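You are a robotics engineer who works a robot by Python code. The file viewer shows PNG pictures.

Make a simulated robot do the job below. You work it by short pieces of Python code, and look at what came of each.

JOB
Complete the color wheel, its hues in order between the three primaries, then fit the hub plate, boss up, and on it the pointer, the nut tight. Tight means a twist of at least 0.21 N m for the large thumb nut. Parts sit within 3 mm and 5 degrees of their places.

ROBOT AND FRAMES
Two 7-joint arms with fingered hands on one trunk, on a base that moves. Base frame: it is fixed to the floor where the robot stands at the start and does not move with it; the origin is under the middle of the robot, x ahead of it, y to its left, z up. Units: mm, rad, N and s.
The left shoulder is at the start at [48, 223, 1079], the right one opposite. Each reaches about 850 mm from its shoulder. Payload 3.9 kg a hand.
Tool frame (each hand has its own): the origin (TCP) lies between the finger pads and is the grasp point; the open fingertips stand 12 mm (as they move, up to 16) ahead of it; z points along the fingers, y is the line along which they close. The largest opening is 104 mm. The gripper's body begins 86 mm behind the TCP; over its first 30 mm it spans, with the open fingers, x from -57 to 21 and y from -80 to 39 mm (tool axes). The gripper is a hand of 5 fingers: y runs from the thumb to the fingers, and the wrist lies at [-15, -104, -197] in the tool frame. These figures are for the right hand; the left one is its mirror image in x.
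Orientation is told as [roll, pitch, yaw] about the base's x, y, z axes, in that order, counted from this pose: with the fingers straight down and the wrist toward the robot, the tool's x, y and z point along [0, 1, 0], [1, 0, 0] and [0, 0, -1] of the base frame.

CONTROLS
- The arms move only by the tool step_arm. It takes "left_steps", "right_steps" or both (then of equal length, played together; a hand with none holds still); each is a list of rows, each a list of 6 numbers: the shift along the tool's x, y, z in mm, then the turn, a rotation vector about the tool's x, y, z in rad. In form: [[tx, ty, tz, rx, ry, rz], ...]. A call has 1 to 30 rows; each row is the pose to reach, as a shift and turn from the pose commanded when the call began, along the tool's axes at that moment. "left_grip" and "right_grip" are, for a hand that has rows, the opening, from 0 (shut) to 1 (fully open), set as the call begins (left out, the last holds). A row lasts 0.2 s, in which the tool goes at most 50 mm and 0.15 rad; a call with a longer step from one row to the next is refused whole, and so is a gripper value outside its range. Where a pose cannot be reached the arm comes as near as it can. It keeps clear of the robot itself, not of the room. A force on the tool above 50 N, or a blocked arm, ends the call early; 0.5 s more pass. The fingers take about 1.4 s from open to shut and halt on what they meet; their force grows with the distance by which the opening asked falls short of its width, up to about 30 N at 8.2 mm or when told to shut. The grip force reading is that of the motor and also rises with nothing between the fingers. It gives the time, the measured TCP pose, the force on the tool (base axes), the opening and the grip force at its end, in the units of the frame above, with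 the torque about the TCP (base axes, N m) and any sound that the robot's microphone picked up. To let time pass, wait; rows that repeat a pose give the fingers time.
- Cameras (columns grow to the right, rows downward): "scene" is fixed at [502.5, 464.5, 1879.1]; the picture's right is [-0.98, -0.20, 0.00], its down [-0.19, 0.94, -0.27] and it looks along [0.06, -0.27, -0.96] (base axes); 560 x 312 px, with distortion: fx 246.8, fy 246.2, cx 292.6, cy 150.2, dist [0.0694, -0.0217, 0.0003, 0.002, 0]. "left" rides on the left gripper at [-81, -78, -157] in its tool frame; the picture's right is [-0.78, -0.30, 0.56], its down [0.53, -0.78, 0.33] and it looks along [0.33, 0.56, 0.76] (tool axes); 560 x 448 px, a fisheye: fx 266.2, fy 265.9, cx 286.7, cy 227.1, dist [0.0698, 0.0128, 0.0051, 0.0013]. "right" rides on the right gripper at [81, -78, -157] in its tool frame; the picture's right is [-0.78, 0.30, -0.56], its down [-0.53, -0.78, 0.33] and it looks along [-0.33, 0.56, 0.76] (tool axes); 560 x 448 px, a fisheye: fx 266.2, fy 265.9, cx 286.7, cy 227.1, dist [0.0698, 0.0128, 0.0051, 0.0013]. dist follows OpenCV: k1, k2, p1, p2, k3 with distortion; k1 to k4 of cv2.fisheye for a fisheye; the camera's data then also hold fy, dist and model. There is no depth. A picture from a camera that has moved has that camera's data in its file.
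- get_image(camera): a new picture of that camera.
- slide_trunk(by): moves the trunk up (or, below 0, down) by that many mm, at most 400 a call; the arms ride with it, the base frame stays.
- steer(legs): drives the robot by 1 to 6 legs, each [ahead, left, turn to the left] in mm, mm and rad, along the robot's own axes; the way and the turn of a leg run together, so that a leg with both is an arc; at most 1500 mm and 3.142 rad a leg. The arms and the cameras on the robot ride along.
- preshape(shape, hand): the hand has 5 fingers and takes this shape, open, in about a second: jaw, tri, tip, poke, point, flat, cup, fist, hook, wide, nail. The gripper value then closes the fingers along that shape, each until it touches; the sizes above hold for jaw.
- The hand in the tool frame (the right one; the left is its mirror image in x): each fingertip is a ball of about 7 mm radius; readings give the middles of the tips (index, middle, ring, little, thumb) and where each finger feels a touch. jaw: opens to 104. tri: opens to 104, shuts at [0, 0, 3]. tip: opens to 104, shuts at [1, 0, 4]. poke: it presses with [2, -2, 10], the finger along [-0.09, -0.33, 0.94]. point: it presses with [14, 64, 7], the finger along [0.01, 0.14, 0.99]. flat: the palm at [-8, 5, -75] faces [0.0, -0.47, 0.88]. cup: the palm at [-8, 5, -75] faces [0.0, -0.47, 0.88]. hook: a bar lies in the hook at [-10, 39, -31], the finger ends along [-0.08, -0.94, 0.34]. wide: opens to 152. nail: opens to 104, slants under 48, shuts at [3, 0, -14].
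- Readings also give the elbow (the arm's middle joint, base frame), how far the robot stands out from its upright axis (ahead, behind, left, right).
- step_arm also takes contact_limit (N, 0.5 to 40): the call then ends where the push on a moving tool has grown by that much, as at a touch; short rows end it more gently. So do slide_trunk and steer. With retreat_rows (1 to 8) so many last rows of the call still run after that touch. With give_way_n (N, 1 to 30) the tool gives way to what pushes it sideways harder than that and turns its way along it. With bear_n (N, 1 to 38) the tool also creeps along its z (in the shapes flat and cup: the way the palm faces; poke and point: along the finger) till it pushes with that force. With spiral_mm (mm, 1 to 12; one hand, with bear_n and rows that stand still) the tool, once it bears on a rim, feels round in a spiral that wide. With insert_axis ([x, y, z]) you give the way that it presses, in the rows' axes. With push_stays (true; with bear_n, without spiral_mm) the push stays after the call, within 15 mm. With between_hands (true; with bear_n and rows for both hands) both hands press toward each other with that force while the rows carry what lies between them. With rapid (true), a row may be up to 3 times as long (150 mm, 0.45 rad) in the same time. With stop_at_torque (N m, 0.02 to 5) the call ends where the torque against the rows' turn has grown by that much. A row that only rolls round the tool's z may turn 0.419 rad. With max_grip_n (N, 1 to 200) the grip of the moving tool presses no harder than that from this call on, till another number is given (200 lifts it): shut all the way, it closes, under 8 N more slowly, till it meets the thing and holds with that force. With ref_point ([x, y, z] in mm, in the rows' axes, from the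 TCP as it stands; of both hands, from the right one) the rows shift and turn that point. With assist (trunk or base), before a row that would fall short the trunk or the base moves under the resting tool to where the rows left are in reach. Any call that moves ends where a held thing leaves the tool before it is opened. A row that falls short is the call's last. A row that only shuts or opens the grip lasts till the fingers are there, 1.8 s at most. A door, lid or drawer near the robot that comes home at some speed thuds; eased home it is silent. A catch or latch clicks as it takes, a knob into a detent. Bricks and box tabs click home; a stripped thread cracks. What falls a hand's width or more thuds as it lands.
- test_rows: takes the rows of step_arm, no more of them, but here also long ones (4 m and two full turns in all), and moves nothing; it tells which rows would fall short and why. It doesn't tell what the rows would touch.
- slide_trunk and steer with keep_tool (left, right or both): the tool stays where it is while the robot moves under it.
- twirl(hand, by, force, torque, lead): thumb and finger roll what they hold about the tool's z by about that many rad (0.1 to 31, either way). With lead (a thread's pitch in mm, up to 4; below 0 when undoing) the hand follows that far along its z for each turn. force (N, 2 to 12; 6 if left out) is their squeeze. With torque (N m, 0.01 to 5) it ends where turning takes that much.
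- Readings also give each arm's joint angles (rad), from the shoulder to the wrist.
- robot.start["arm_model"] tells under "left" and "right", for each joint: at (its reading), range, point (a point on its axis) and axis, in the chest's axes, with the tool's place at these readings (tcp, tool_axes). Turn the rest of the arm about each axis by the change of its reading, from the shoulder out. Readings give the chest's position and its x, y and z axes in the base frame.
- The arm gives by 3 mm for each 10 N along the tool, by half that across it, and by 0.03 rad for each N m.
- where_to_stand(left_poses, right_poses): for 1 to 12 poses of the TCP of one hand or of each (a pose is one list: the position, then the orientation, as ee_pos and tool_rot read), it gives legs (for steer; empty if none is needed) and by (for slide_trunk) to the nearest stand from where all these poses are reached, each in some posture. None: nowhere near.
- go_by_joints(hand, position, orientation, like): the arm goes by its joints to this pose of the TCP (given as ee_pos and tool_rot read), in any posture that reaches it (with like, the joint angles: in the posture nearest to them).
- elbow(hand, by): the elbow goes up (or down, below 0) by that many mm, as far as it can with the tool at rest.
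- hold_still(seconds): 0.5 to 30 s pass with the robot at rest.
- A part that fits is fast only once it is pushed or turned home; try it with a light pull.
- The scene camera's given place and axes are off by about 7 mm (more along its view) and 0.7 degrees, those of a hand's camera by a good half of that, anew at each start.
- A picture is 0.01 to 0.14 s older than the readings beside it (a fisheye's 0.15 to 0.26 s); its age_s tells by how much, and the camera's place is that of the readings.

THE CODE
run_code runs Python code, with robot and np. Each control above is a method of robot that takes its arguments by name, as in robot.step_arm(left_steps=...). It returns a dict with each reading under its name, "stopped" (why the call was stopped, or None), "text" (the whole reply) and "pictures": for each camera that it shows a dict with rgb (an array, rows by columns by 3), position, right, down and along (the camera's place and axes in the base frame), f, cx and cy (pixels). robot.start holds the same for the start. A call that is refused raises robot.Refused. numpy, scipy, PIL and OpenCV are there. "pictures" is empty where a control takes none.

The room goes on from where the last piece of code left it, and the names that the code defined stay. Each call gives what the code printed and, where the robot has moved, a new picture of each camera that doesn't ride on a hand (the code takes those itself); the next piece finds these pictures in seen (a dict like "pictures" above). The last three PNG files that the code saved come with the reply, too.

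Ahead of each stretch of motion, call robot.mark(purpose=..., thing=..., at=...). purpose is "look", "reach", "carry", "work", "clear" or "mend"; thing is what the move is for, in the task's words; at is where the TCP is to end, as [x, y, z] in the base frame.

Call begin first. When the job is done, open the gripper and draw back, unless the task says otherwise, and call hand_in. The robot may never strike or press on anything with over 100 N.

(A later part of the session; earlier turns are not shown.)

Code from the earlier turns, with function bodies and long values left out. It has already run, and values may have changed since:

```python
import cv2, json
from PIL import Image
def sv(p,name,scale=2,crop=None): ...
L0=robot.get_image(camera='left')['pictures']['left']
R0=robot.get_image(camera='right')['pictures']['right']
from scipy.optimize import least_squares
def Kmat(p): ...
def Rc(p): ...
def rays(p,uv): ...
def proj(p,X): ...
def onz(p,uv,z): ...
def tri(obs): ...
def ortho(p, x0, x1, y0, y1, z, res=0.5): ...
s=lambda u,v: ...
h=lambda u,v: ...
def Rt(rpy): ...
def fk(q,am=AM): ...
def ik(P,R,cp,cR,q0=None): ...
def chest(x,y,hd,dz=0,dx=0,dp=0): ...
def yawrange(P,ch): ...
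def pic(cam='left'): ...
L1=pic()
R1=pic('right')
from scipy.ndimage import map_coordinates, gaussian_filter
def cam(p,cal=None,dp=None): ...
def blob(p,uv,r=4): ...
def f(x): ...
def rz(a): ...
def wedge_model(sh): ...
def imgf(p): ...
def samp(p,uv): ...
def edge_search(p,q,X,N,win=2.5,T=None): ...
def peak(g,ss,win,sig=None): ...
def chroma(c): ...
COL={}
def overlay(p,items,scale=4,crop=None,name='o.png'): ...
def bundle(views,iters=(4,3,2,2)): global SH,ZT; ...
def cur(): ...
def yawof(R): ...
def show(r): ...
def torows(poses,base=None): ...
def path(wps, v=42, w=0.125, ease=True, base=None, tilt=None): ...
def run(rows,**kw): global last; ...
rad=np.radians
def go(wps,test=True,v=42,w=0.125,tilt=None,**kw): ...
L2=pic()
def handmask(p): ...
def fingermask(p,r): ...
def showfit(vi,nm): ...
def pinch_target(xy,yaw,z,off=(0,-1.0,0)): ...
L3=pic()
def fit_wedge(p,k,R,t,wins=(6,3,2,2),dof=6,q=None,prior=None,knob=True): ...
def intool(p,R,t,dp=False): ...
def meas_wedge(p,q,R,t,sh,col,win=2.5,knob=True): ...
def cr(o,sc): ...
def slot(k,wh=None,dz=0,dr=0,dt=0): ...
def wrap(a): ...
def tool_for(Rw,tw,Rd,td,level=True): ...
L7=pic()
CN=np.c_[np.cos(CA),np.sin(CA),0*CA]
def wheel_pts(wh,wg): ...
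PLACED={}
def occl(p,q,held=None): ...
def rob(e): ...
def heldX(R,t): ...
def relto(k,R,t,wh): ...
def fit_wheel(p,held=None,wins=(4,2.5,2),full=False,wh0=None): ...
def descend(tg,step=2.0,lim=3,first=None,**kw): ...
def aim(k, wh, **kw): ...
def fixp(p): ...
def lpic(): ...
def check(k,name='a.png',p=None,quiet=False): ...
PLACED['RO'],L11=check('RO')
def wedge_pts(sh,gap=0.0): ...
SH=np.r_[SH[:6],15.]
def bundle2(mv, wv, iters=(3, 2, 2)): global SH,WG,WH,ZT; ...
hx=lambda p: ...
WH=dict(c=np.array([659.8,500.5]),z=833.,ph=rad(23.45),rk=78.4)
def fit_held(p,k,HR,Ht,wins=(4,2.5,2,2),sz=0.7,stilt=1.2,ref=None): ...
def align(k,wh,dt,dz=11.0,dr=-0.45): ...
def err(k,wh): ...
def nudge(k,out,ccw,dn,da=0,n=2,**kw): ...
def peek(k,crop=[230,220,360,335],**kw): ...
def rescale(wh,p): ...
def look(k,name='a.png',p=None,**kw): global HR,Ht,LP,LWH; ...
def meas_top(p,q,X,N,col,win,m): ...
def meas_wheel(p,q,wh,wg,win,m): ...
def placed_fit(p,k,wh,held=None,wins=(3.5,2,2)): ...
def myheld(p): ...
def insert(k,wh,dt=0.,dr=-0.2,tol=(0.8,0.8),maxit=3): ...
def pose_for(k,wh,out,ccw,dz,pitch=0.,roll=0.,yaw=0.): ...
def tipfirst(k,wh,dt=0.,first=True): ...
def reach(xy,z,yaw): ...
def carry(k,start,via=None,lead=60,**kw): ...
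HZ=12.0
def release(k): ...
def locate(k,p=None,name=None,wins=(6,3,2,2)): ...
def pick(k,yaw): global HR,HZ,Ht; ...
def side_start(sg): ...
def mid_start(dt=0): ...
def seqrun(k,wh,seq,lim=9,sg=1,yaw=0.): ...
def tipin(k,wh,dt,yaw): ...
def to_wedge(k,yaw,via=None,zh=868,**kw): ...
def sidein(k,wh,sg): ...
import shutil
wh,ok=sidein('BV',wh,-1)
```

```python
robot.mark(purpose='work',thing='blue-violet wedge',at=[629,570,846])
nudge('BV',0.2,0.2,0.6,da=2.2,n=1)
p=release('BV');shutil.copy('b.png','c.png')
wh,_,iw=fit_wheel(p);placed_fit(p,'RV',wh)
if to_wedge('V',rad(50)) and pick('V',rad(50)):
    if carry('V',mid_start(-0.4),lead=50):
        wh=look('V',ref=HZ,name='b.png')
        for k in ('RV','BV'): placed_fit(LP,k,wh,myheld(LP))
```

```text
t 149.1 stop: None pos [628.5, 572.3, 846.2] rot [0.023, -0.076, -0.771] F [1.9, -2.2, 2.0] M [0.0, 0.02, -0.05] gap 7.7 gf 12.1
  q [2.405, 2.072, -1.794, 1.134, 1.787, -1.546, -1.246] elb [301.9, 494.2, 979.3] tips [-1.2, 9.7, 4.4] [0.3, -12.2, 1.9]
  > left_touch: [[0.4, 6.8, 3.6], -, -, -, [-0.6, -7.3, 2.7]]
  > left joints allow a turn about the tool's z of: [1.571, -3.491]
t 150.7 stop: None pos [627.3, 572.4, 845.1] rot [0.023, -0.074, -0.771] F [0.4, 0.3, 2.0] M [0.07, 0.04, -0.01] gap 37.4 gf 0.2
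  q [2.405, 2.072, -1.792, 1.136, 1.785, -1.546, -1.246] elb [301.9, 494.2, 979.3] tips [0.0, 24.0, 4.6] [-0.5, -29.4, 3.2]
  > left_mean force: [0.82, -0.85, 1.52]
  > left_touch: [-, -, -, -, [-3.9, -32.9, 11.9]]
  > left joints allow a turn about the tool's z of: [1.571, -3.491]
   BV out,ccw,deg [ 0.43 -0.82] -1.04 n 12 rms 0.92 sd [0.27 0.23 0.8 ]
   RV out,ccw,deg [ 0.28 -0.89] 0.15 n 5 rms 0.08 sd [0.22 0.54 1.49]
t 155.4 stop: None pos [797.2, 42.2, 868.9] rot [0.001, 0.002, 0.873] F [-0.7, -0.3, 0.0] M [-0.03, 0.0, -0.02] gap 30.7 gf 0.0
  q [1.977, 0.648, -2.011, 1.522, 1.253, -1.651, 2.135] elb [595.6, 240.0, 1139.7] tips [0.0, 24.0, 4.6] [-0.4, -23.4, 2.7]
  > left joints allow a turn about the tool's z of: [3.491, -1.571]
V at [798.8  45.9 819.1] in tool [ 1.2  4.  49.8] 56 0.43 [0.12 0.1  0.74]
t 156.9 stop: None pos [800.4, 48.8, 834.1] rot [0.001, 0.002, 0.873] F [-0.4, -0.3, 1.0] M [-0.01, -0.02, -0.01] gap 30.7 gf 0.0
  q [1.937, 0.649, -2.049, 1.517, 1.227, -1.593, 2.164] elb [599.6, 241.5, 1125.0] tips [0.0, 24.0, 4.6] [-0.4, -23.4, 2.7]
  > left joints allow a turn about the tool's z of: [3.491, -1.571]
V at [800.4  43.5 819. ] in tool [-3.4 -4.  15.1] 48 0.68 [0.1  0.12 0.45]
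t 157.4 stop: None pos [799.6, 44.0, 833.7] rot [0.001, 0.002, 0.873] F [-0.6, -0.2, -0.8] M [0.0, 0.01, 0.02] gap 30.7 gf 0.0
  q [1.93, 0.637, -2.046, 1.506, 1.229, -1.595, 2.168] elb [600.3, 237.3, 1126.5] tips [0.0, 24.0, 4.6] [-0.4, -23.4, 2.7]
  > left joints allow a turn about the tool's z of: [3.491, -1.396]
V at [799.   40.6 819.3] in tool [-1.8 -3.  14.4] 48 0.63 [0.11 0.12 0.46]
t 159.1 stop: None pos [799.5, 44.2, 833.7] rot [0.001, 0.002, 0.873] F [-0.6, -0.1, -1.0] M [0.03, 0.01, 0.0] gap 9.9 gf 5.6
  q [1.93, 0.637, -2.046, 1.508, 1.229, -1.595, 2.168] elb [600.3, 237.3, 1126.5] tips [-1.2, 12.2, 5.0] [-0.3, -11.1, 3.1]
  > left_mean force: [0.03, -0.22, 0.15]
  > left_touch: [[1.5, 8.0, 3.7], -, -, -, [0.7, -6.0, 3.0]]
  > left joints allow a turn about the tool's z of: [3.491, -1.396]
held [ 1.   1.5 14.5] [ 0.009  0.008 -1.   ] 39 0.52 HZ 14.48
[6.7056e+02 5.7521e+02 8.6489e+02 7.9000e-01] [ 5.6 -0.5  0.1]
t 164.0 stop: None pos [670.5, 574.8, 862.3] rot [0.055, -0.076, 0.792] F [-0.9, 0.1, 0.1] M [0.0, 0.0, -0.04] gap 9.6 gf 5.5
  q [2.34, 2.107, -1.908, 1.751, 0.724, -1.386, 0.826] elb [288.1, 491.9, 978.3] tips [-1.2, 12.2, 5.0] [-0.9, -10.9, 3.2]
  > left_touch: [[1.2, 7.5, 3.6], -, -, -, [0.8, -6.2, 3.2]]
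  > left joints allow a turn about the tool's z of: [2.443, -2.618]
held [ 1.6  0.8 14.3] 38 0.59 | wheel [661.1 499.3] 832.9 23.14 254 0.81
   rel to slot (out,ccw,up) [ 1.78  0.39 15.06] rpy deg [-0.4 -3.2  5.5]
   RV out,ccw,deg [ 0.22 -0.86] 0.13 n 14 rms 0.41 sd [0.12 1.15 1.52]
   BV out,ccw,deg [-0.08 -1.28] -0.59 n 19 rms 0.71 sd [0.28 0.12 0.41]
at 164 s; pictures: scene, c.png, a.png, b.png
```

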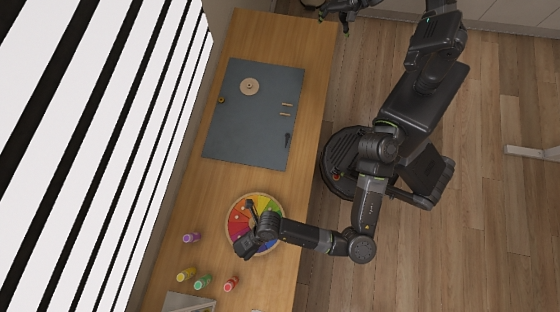

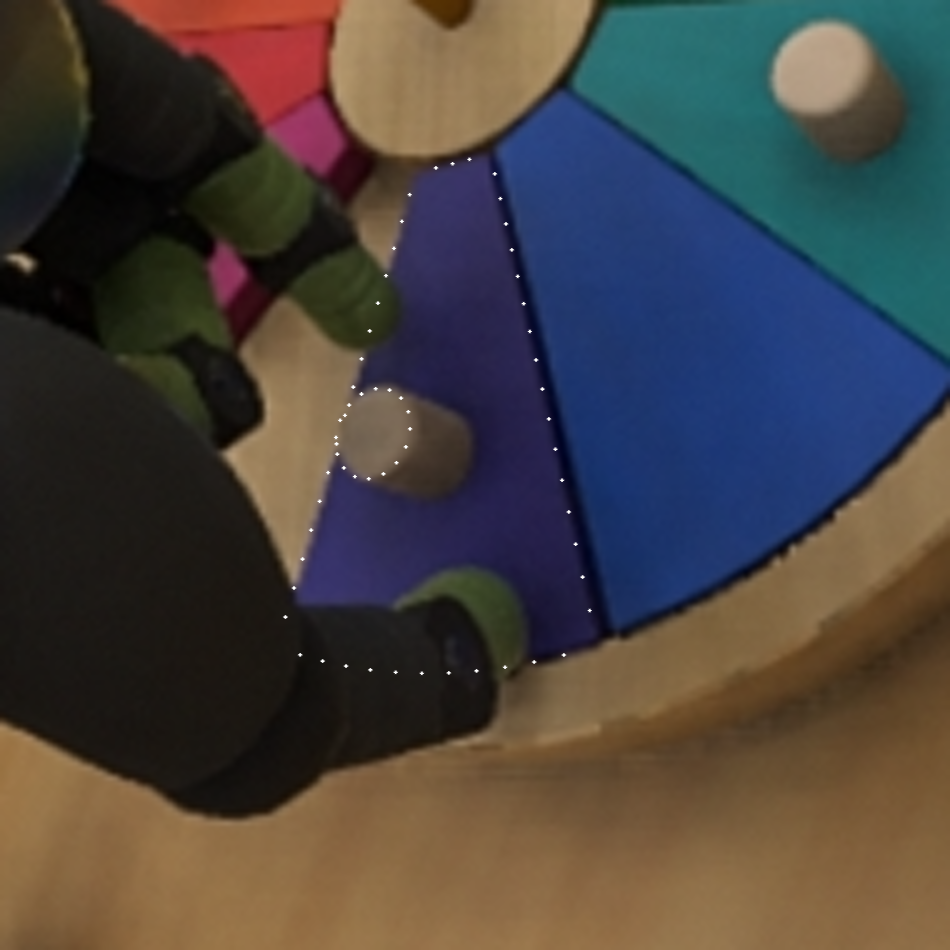

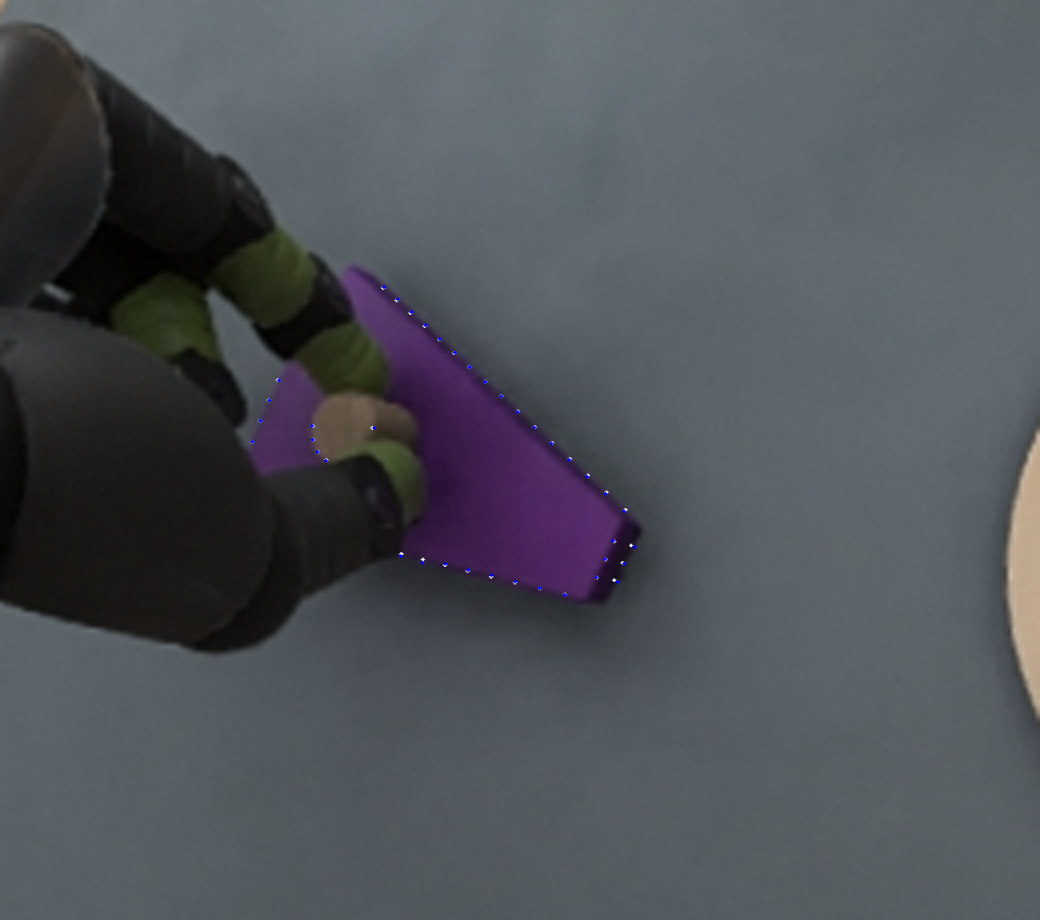

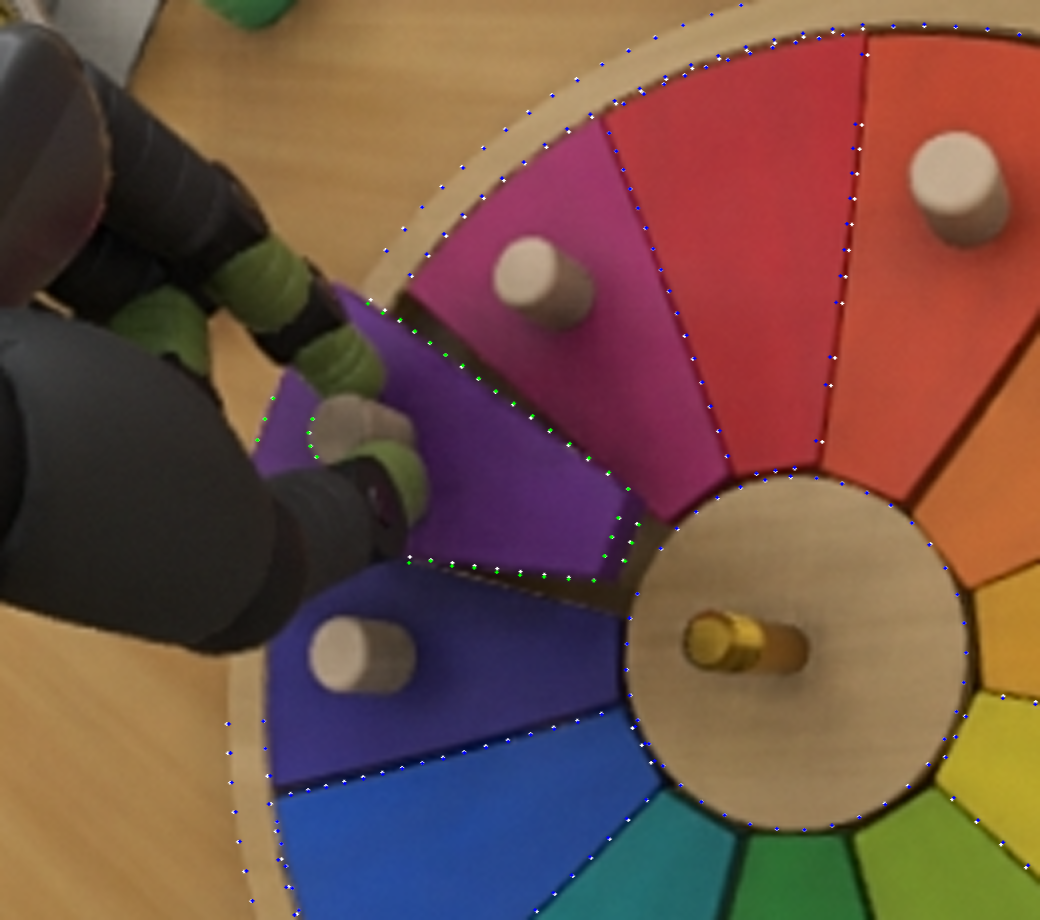

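```python
wh=look('V',ref=HZ,name=None,p=LP,stilt=3)
seqrun('V',wh,[(2.8,-0.3,15.5,-4.3),(3.5,-0.9,15,-5)],lim=5,yaw=-0.4)
wh=look('V',ref=HZ,name='b.png',stilt=3);d,e=err('V',wh)
if abs(e[2]+.4)<2.2:
    wh,ok=tipin('V',wh,-0.9,-0.4);print(ok)
```

```text
held [ 1.5  0.8 14.2] 39 0.52 | wheel [661.1 499.3] 832.9 23.14 254 0.81
   rel to slot (out,ccw,up) [ 1.64  0.47 15.14] rpy deg [ 0.3 -2.9  5.7]
t 164.8 stop: None pos [672.2, 574.3, 863.1] rot [0.08, -0.107, 0.682] F [0.8, 0.5, -0.3] M [-0.02, 0.01, -0.01] gap 9.6 gf 6.1
  q [2.318, 2.133, -1.89, 1.763, 0.74, -1.309, 0.721] elb [279.9, 494.4, 980.7] tips [-1.2, 12.2, 5.0] [-0.9, -10.9, 3.2]
  > left_touch: [[1.2, 8.0, 3.5], -, -, -, [0.6, -5.8, 3.4]]
  > left joints allow a turn about the tool's z of: [2.443, -2.793]
held [ 1.5  0.9 14.3] 39 0.5 | wheel [661.2 498.2] 831.8 22.86 257 0.84
   rel to slot (out,ccw,up) [ 3.71 -1.25 16.35] rpy deg [-0.1 -5.1  0. ]
t 166.1 stop: None pos [671.5, 576.6, 853.0] rot [0.079, -0.107, 0.674] F [0.2, -1.1, 0.4] M [0.03, 0.02, -0.02] gap 9.7 gf 5.2
  q [2.313, 2.143, -1.915, 1.763, 0.735, -1.278, 0.728] elb [278.8, 493.5, 976.0] tips [-1.2, 12.2, 5.0] [-1.5, -11.7, 2.2]
  > left_touch: [[1.0, 7.0, 4.4], -, -, -, [1.1, -5.8, 3.3]]
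  > left joints allow a turn about the tool's z of: [2.443, -2.967]
held [ 1.8  1.1 14.3] 37 0.42 | wheel [661.3 500.8] 833.1 23.2 246 0.81
   rel to slot (out,ccw,up) [ 3.21 -0.93  6.15] rpy deg [-0.2 -6.  -1.3]
t 167.7 stop: None pos [673.1, 570.4, 848.1] rot [0.009, -0.027, 0.696] F [2.5, -3.6, 0.7] M [0.01, 0.01, -0.03] gap 9.2 gf 12.0
  q [2.365, 2.131, -1.927, 1.696, 0.824, -1.302, 0.696] elb [283.8, 490.0, 975.1] tips [-2.1, 5.7, 2.0] [-2.5, -5.4, 1.0]
  > left joints allow a turn about the tool's z of: [1.92, -2.618]
held [ 0.2 -2.8 14.5] 9 0.65 | wheel [662.1 499.2] 834.1 23.36 253 0.78
   rel to slot (out,ccw,up) [-7.76 -0.5   0.46] rpy deg [ 2.1 -0.7 -1.2]
True
at 168 s; pictures: scene, b.png, a.png
```

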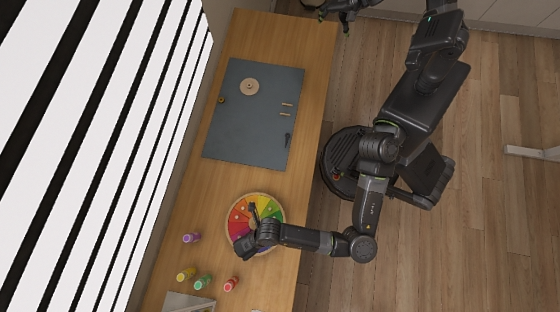

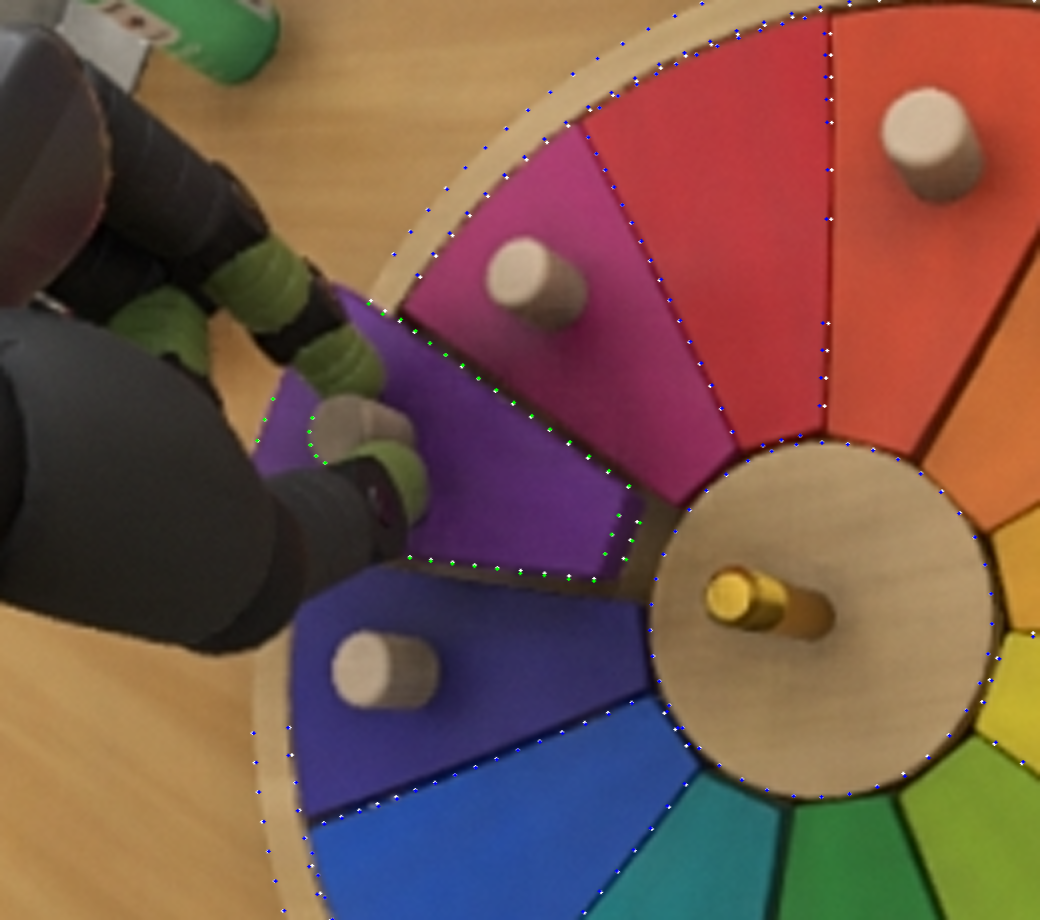

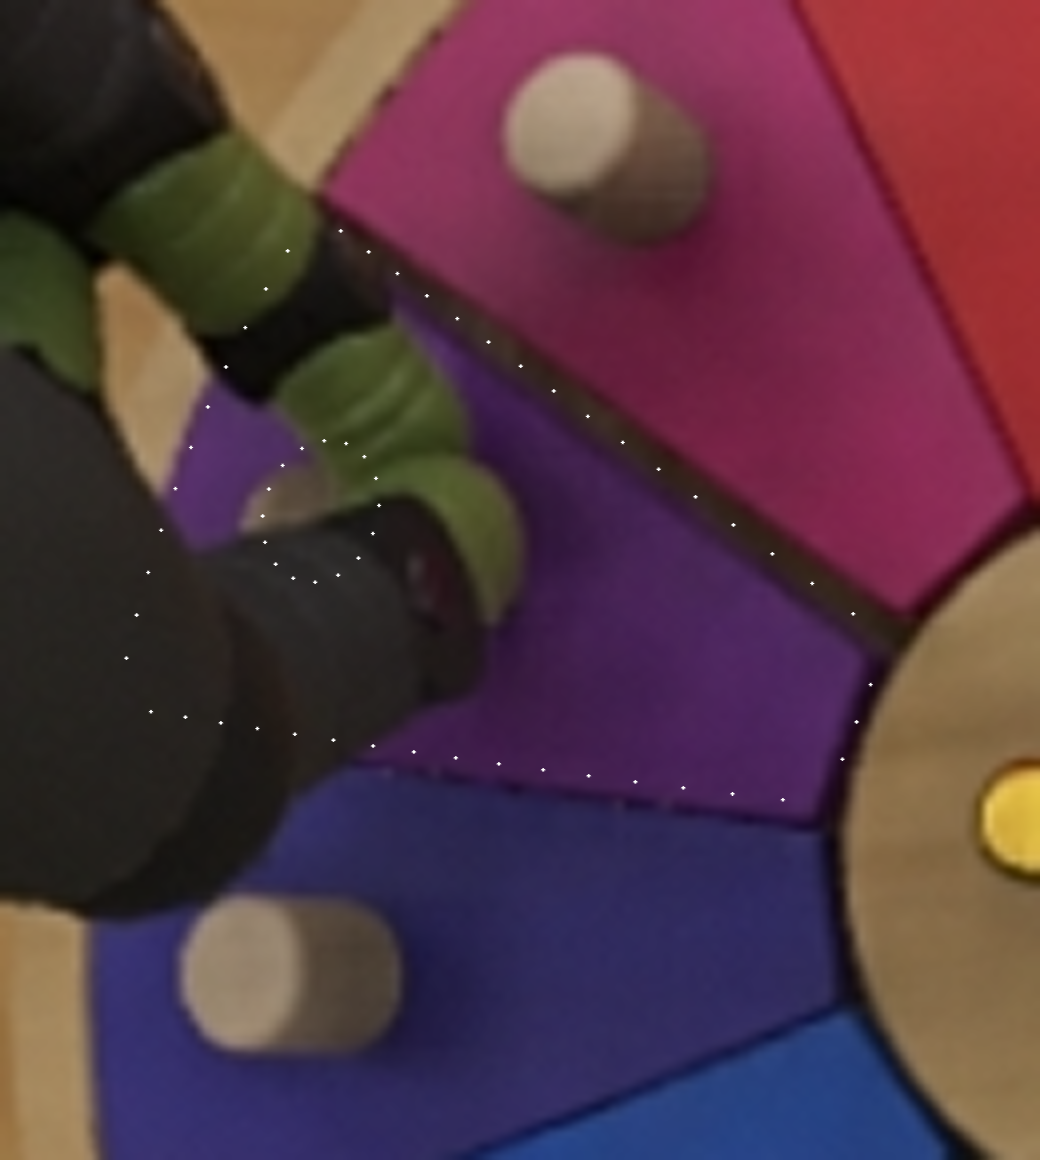

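```python
robot.mark(purpose='clear',thing='violet wedge',at=[673,570,880])
run([[0]*6],left_grip=0.29);p=lpic();PLACED['V']=np.array([0,2.,0])
wh,_,iw=fit_wheel(p);print(wh)
def knob_fit(p,k,wh,x0=None):
    q=cam(p);x=np.array(PLACED[k][:2] if x0 is None else x0,float)
    for win in (5,3,2):
        R,t=slot(k,wh,dr=x[0],dt=x[1]);idx,u,n,w=meas_wedge(p,q,R,t,SH,COL[k],win);m=idx>=92
        if m.sum()<6: return None
        P=wedge_model(SH)[0][idx[m]]
        def f(x): R,t=slot(k,wh,dr=x[0],dt=x[1]);return rob(np.sum((proj(q,P@R.T+t)-u[m])*n[m],1)/.4)
        x=least_squares(f,x).x
    return x.round(2),int(m.sum())
for k in ('RV','V','BV','BG','RO','O','YO','G','YG'): print(k,knob_fit(p,k,wh))
Image.fromarray(ortho(cam(p),560,780,400,625,wh['z'],0.2)).save('c.png');sv(p,'a.png',4,(200,170,460,400))
```

```text
t 169.8 stop: None pos [672.8, 570.6, 848.4] rot [0.007, -0.027, 0.696] F [-0.5, 0.4, 0.6] M [-0.01, -0.01, -0.02] gap 30.6 gf 0.1
  q [2.361, 2.131, -1.925, 1.698, 0.826, -1.304, 0.7] elb [283.8, 490.0, 975.1] tips [-0.2, 21.2, 3.5] [-0.2, -23.3, 2.8]
  > left_mean force: [0.28, -0.64, 0.26]
  > left joints allow a turn about the tool's z of: [1.92, -2.618]
{'c': array([661.88010989, 498.83784019]), 'z': np.float64(833.8592312438423), 'ph': np.float64(0.4060390164267583), 'rk': 77.9, 'tl': array([-3.62632399,  0.41992283])}
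RV (array([ 0.39, -0.89]), 16)
V (array([0.07, 1.44]), 16)
BV None
BG (array([ 0.1 , -0.61]), 10)
RO (array([-1.13,  0.51]), 16)
O (array([-1.31, -0.55]), 16)
YO (array([ 0.31, -0.77]), 16)
G None
YG (array([0.29, 0.73]), 10)
at 170 s; pictures: scene, c.png, a.png
```

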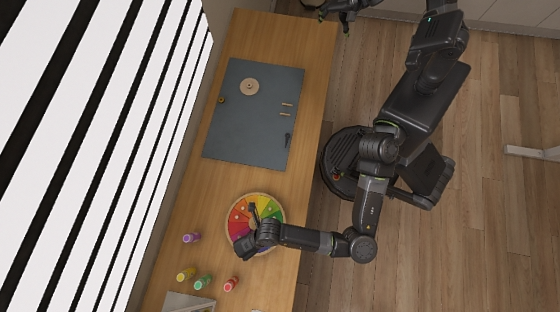

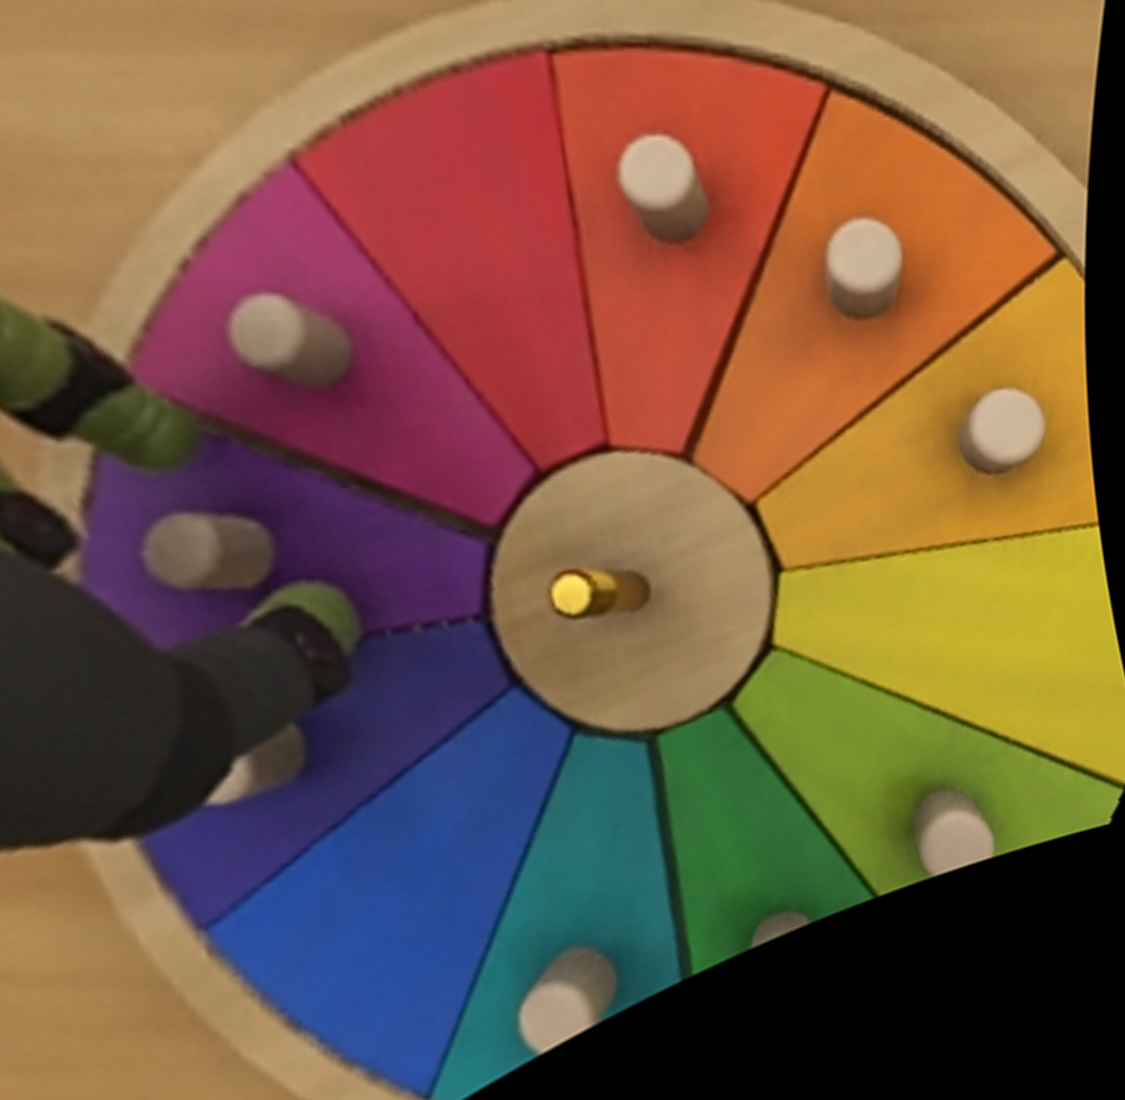

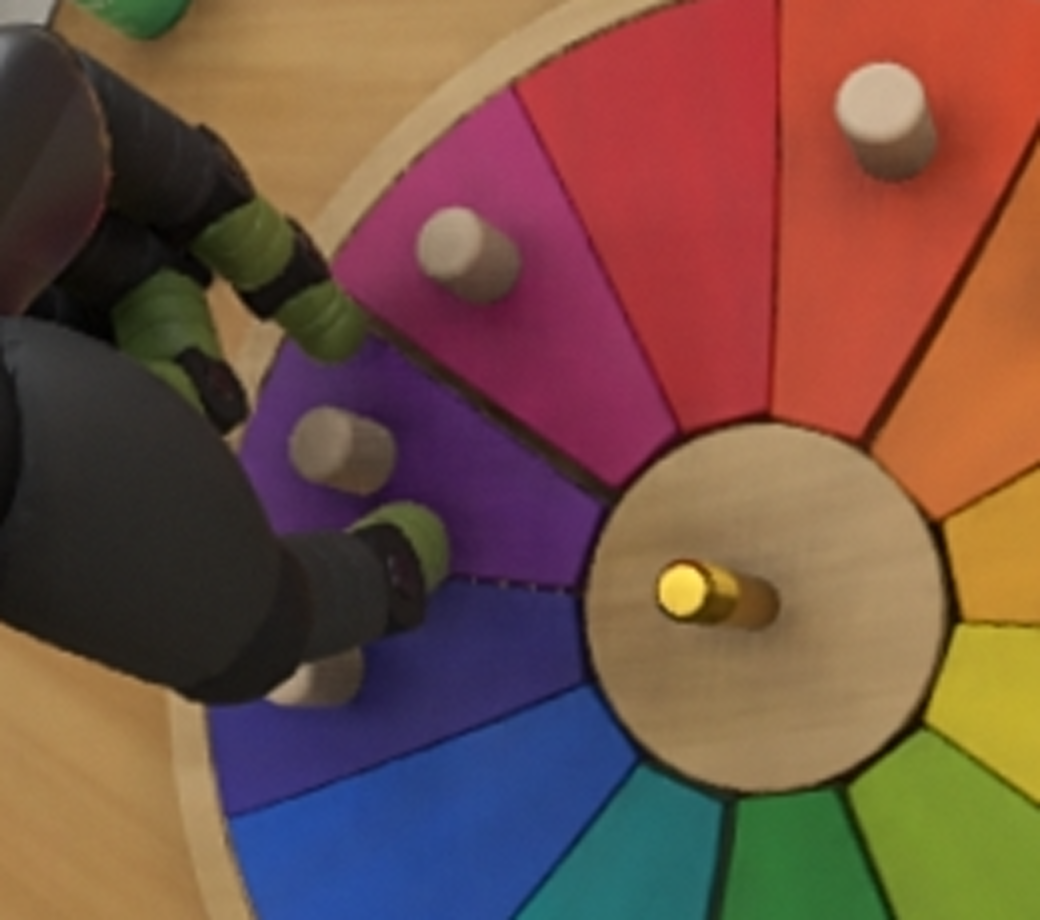

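```python
Lw=p
def zoomat(p,X,half=30,sc=8):
    u=proj(cam(p),X)[0];c=[int(u[0]-half),int(u[1]-half),int(u[0]+half),int(u[1]+half)]
    im=np.pad(p['rgb'],((60,60),(60,60),(0,0)))[c[1]+60:c[3]+60,c[0]+60:c[2]+60]
    print('crop',c[:2],'scale',sc);return cv2.resize(np.ascontiguousarray(im),None,fx=sc,fy=sc,interpolation=cv2.INTER_CUBIC)
c=np.r_[WH['c'],845]
Image.fromarray(np.hstack([zoomat(q,c,25,8) for q in (L7,L11,Lw)])).save('a.png')
Image.fromarray(np.hstack([zoomat(q,[832,-102,818],40,6) for q in (L0,L1,R1)])).save('b.png')
Image.fromarray(np.vstack([np.hstack([zoomat(q,[943,-4,818],20,10) for q in (L1,L2,R1)]),np.hstack([zoomat(q,[604,130,815],50,4) for q in (L1,L2,L0)])])).save('c.png')
```

```text
crop [351, 326] scale 8
crop [352, 327] scale 8
crop [357, 296] scale 8
crop [436, 17] scale 6
crop [368, 157] scale 6
crop [89, 71] scale 6
crop [306, 194] scale 10
crop [513, 30] scale 10
crop [79, 41] scale 10
crop [383, 369] scale 4
crop [340, 354] scale 4
crop [411, 158] scale 4
at 170 s; pictures: a.png, b.png, c.png
```

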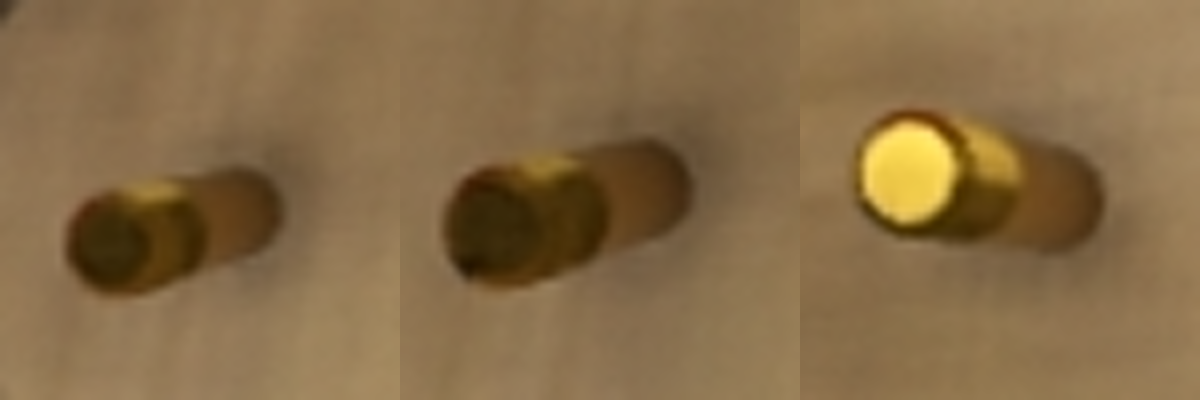

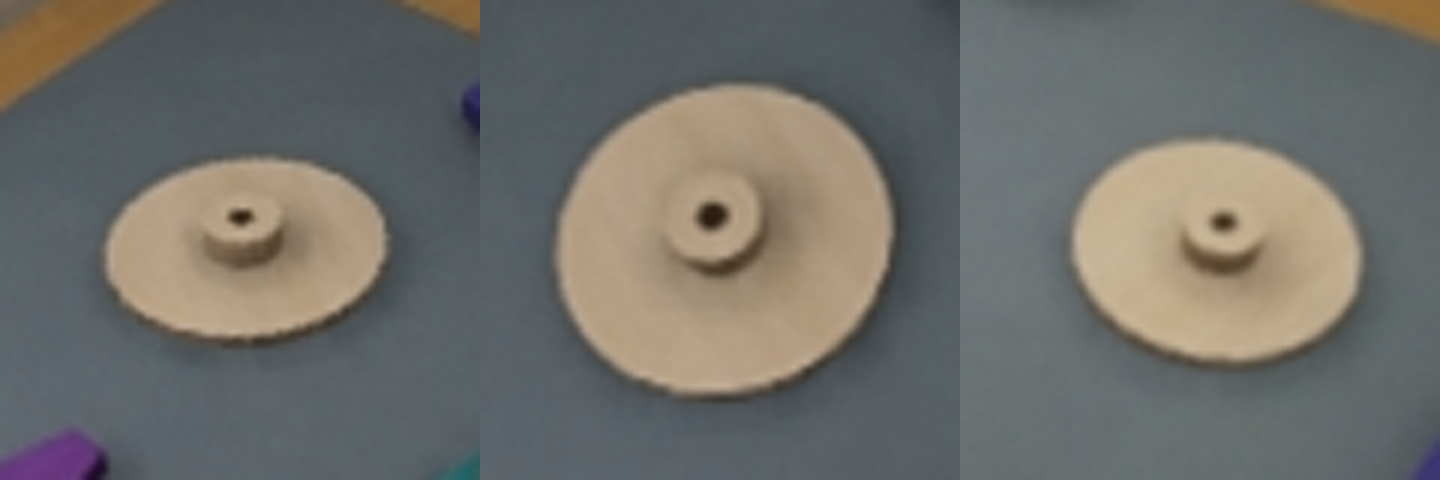

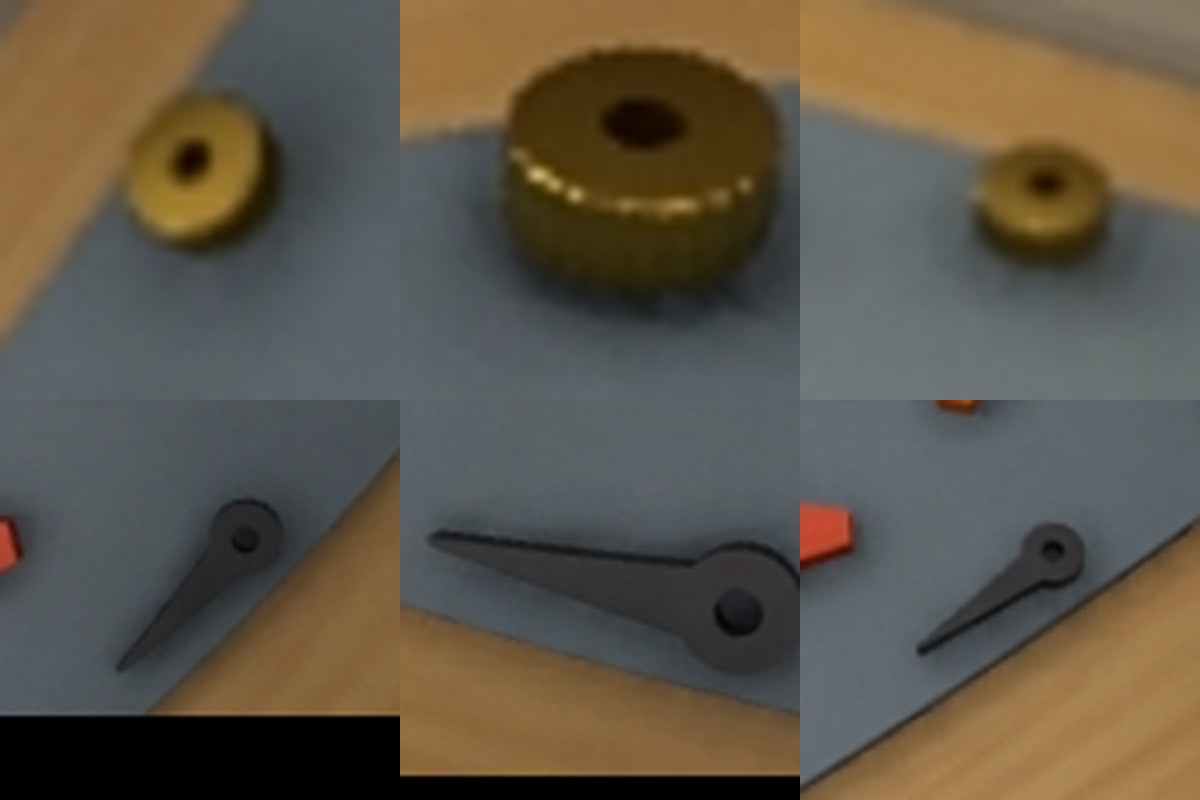

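```python
def height_on_axis(p,uv,cxy):
    q=cam(p);d=rays(q,uv)[0];t=np.dot(cxy-q['position'][:2],d[:2])/np.dot(d[:2],d[:2]);X=q['position']+d*t;return X
for p,uv in ((L7,cr((351,326),8)(108,244)),(L11,cr((352,327),8)(492-400,226)),(Lw,cr((357,296),8)(908-800,173))):
    p.pop('dp',None);wh,_,_=fit_wheel(p,heldX(*slot('RO',dz=15)) if p is not Lw else None);X=height_on_axis(p,uv,wh['c']);print('post top',(X-np.r_[wh['c'],wh['z']]).round(1),'mm/px',np.linalg.norm(X-cam(p)['position'])/266)
def circ_meas(p,c,r,pol,win=2.5,n=48,arc=None,minst=5,mask=None):
    q=cam(p);A=np.linspace(0,2*np.pi,n,endpoint=False);N=np.c_[np.cos(A),np.sin(A),0*A];X=np.array(c)+N*r
    u,nn,ss,pr=edge_search(p,q,X,N,win)
    g=np.linalg.norm(gaussian_filter(pr,(0,1.3,0),order=(0,1,0)),axis=2)*4 if pol==0 else np.maximum(-pol*gaussian_filter(pr.mean(2),(0,1.3),order=(0,1))*4*1.7,0)
    off,i,st=peak(g,ss,win,win*.7);ok=(st>minst)&(np.abs(off)<win)&(u[:,0]>5)&(u[:,0]<554)&(u[:,1]>5)&(u[:,1]<442)&(pr.sum(2).min(1)>6)
    m=p.get('mask') if mask is None else mask
    if m is not None: ok&=map_coordinates(m,[u[:,1],u[:,0]],order=0,mode='nearest')==0
    if arc is not None:
        v=q['position'][:2]-np.array(c[:2]);v/=np.linalg.norm(v);cs=N[:,:2]@v;ok&=(cs>=arc[0])&(cs<=arc[1])
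    return N[ok],(u+nn*off[:,None])[ok],nn[ok]
def circ_fit(ps,c,r,pol,free=(1,1,1,1),wins=(4,2.5,2),**kw):
    x=np.r_[c,r].astype(float);fr=np.array(free,bool)
    for win in wins:
        M=[(cam(p),)+circ_meas(p,x[:3],x[3],pol,win,**kw) for p in ps]
        def f(y):
            z=x.copy();z[fr]=y;return np.concatenate([rob(np.sum((proj(q,z[:3]+N*z[3])-U)*n,1)/.4) for q,N,U,n in M if len(N)]+[(y-x[fr])*.01])
        sol=least_squares(f,x[fr]);x[fr]=sol.x
    return x,sum(len(m[1]) for m in M),np.sqrt(np.mean(sol.fun**2)).round(2)
V_=[L0,L1,R0,R1]
print('plate',circ_fit(V_,[832,-102,815],46,1))
X,e=tri([(cam(L0),cr((436,17),6)(241,216)),(cam(L1),cr((368,157),6)(712-480,215)),(cam(R1),cr((89,71),6)(1224-960,221))]);print('boss hole',X,e)
print('hole',circ_fit(V_,X,4,-1,wins=(1.5,1.5),n=16));print('boss',circ_fit(V_,X,13,1,free=(0,0,0,1),wins=(2,1.5),arc=(0,1)))
X,e=tri([(cam(L1),cr((306,194),10)(191,161)),(cam(L2),cr((513,30),10)(643-400,123)),(cam(R1),cr((79,41),10)(1045-800,183))]);print('nut hole',X,e)
print('nut',circ_fit([L1,L2],X,12,0,free=(0,0,0,1),wins=(2,1.5),arc=(-1,0.1)),circ_fit([L2],X,4,-1,free=(0,0,0,1),wins=(2,1.5)))
print('nut bottom',height_on_axis(L2,cr((513,30),10)(640-400,300),X[:2]+12*(cam(L2)['position'][:2]-X[:2])/np.linalg.norm(cam(L2)['position'][:2]-X[:2])))
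X,e=tri([(cam(L1),cr((383,369),4)(245,539-400)),(cam(L2),cr((340,354),4)(738-400,612-400)),(cam(L0),cr((411,158),4)(1052-800,550-400))]);print('ptr hole',X,e)
X2,e=tri([(cam(L1),cr((383,369),4)(118,669-400)),(cam(L2),cr((340,354),4)(431-400,541-400)),(cam(L0),cr((411,158),4)(919-800,650-400))]);print('ptr tip',X2,e)
Image.fromarray(ortho(cam(L2),575,635,80,180,X[2],0.1)).save('a.png')
Image.fromarray(ortho(cam(L3),575,635,80,180,X[2],0.1)).save('b.png')
```

```text
post top [ 0.3 -0.2 36.7] mm/px 0.6167566032050585
post top [ 0.2 -0.2 37.1] mm/px 0.5273472775566779
post top [-0.1 -0.  36.3] mm/px 0.512598201330415
plate (array([ 837.3750251 , -105.46869288,  814.26771949,   46.154042  ]), 192, np.float64(0.24))
boss hole [ 837.20512608 -105.57299666  825.70283565] [[-0.0, -0.1], [-0.0, 0.0], [-0.0, 0.1]]
hole (array([ 837.23589067, -105.43502425,  825.29420346,    3.68457342]), 64, np.float64(0.21))
boss (array([ 837.20512608, -105.57299666,  825.70283565,   12.98700319]), 94, np.float64(0.54))
nut hole [948.78621678  -8.71908918 823.50965068] [[-0.0, 0.0], [0.0, -0.1], [0.0, 0.0]]
nut (array([948.78621678,  -8.71908918, 823.50965068,  13.44332535]), 52, np.float64(0.65)) (array([948.78621678,  -8.71908918, 823.50965068,   4.04661731]), 48, np.float64(0.33))
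nut bottom [936.87319523  -6.35226791 809.97173132]
ptr hole [609.43618561 104.14266311 817.87420074] [[-0.1, -0.1], [-0.1, 0.1], [0.0, 0.0]]
ptr tip [607.08832662 167.57424896 815.14716897] [[0.2, 0.3], [0.3, -0.3], [-0.2, -0.1]]
at 170 s; pictures: a.png, b.png
```

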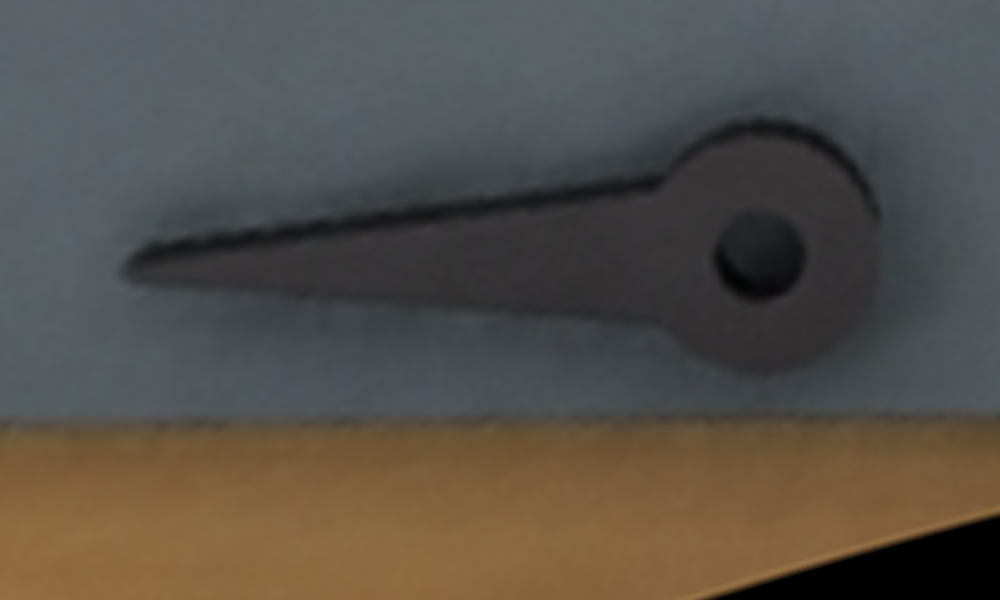

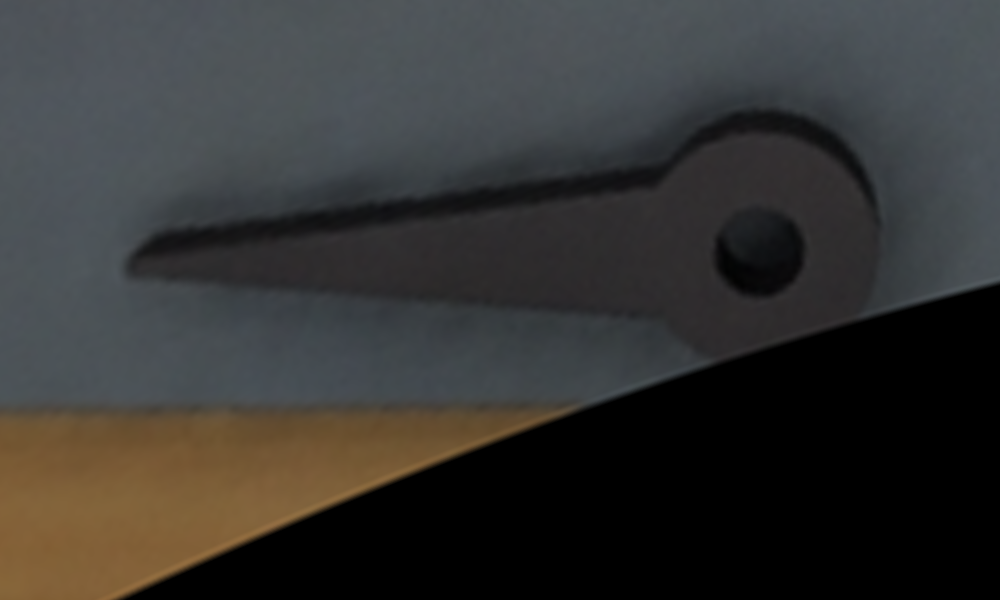

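```python
PL=dict(c=np.array([837.3,-105.5]),zt=814.2,r=46.1,hb=11.4,rb=13.)
p0,Rb=cur();y0=yawof(Rb);yaw=rad(-15);tg=pinch_target(PL['c'],yaw,862,off=(-.8,0,0));e=np.array(tg[:2])-p0[:2];e/=np.linalg.norm(e)
robot.mark(purpose='reach',thing='hub plate',at=[837,-105,827])
rows=path([[p0[0],p0[1],p0[2]+24,y0],[*(p0[:2]+e*22+[8,0]),905,y0-.04],[*(p0[:2]+e*130),912,y0-.2],[*(np.array(tg[:2])-e*45),886,yaw+.05],tg])
print(robot.test_rows(left_steps=rows)['text'][:60])
run(rows[:3]+[],) if False else None
run(rows,left_grip=0.40)
def plate_look(p=None,name='a.png',z=None,c=None):
    p=lpic() if p is None else p;z=PL['zt']-0.35*(p['raw'][0][2]-p['position'][2]) if z is None else z
    x,n,rms=circ_fit([p],[*(PL['c'] if c is None else c),z],PL['r'],1,free=(1,1,0,0),wins=(8,4,2,2),n=72)
    x2,n2,rms2=circ_fit([p],x[:3],PL['r'],1,free=(1,1,1,0),wins=(2,2),n=72)
    print('plate',x.round(1),n,rms,'free z',x2.round(1),rms2,'in tool',(Rt(p['rpy']).T@(x[:3]-p['tcp'])).round(1))
    q=cam(p);overlay(p,[(proj(q,x[:3]+CN*PL['r']),(255,0,0)),(proj(q,x[:3]+[0,0,PL['hb']]+CN[::4]*PL['rb']),(0,0,255))],4,crop=[200,170,460,400],name=name)
    return x[:3],p
X,P1=plate_look()
```

```text
every row is in reach
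left fingertips at the last pose, as n
t 174.4 stop: None pos [839.7, -101.8, 856.5] rot [0.001, 0.006, -0.259] F [0.2, 1.0, 0.4] M [0.0, -0.03, 0.0] gap 40.7 gf 0.1
  q [1.923, 0.52, -2.004, 1.332, 1.237, -0.962, 1.154] elb [605.0, 198.2, 1129.5] tips [-0.4, 28.0, 4.0] [-0.6, -29.4, 3.5]
  > left joints allow a turn about the tool's z of: [1.571, -1.396]
plate [ 838.3 -103.7  813.9   46.1] 60 0.45 free z [ 838.6 -103.6  813.2   46.1] 0.26 in tool [-2.2 -0.6 42.6]
at 174 s; pictures: scene, a.png
```

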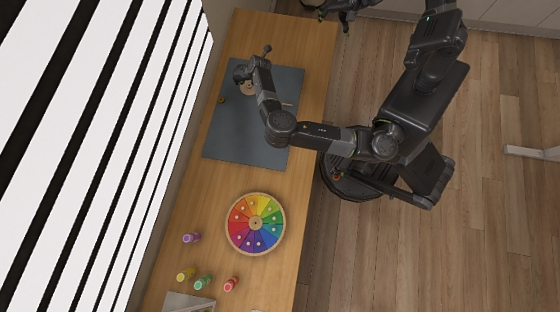

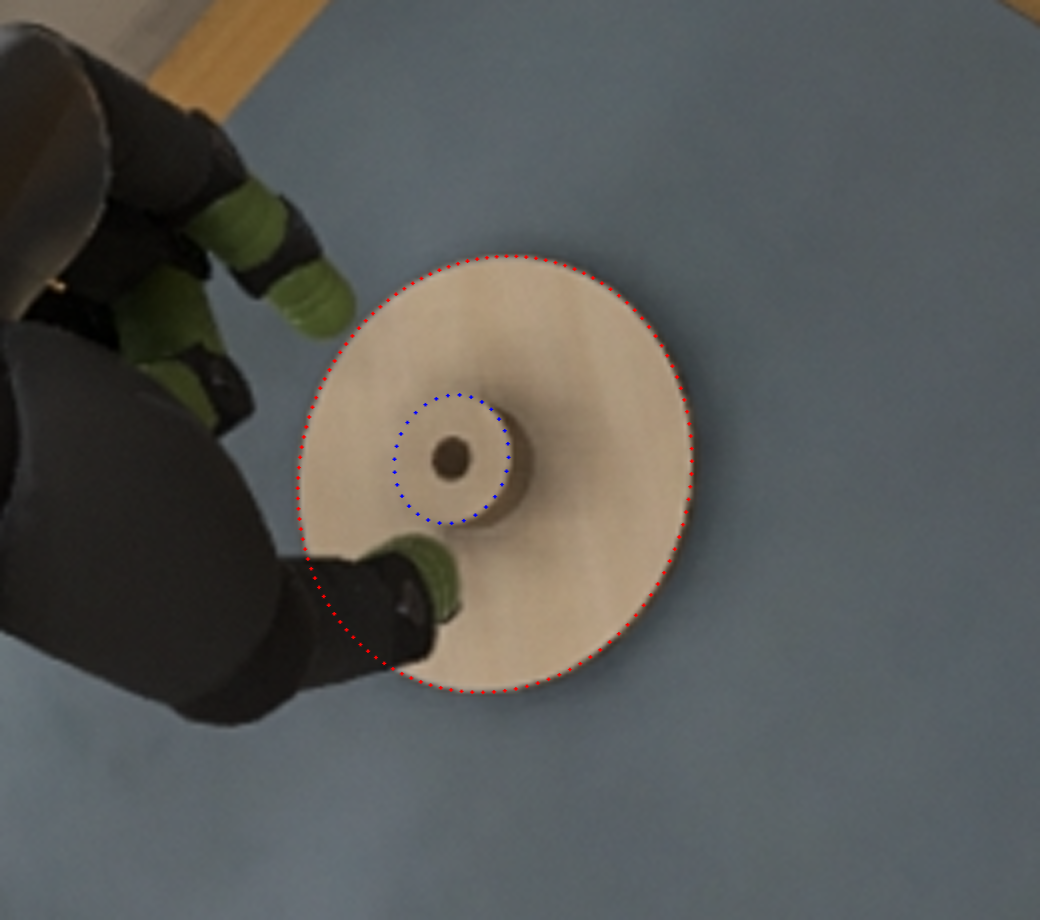

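```python
p0,Rb=cur();tg=X-Rt([0,0,yaw])@np.array([-.8,0,13.0])
go([[*tg[:2],(p0[2]+tg[2])/2,yaw],[*tg,yaw]],v=13,test=False)
X,P2=plate_look(c=X[:2])
```

```text
t 176.5 stop: None pos [836.5, -103.5, 827.8] rot [0.003, 0.003, -0.257] F [-0.1, 0.6, -0.7] M [0.0, -0.03, -0.02] gap 40.7 gf 0.0
  q [1.894, 0.513, -2.042, 1.34, 1.19, -0.92, 1.211] elb [604.4, 194.5, 1119.5] tips [-0.4, 28.0, 4.0] [-0.6, -29.4, 3.5]
  > left joints allow a turn about the tool's z of: [1.571, -1.396]
plate [ 836.3 -105.5  814.5   46.1] 45 0.38 free z [ 836.5 -105.4  814.    46.1] 0.3 in tool [-2.   0.4 13.2]
at 176 s; pictures: scene, a.png
```

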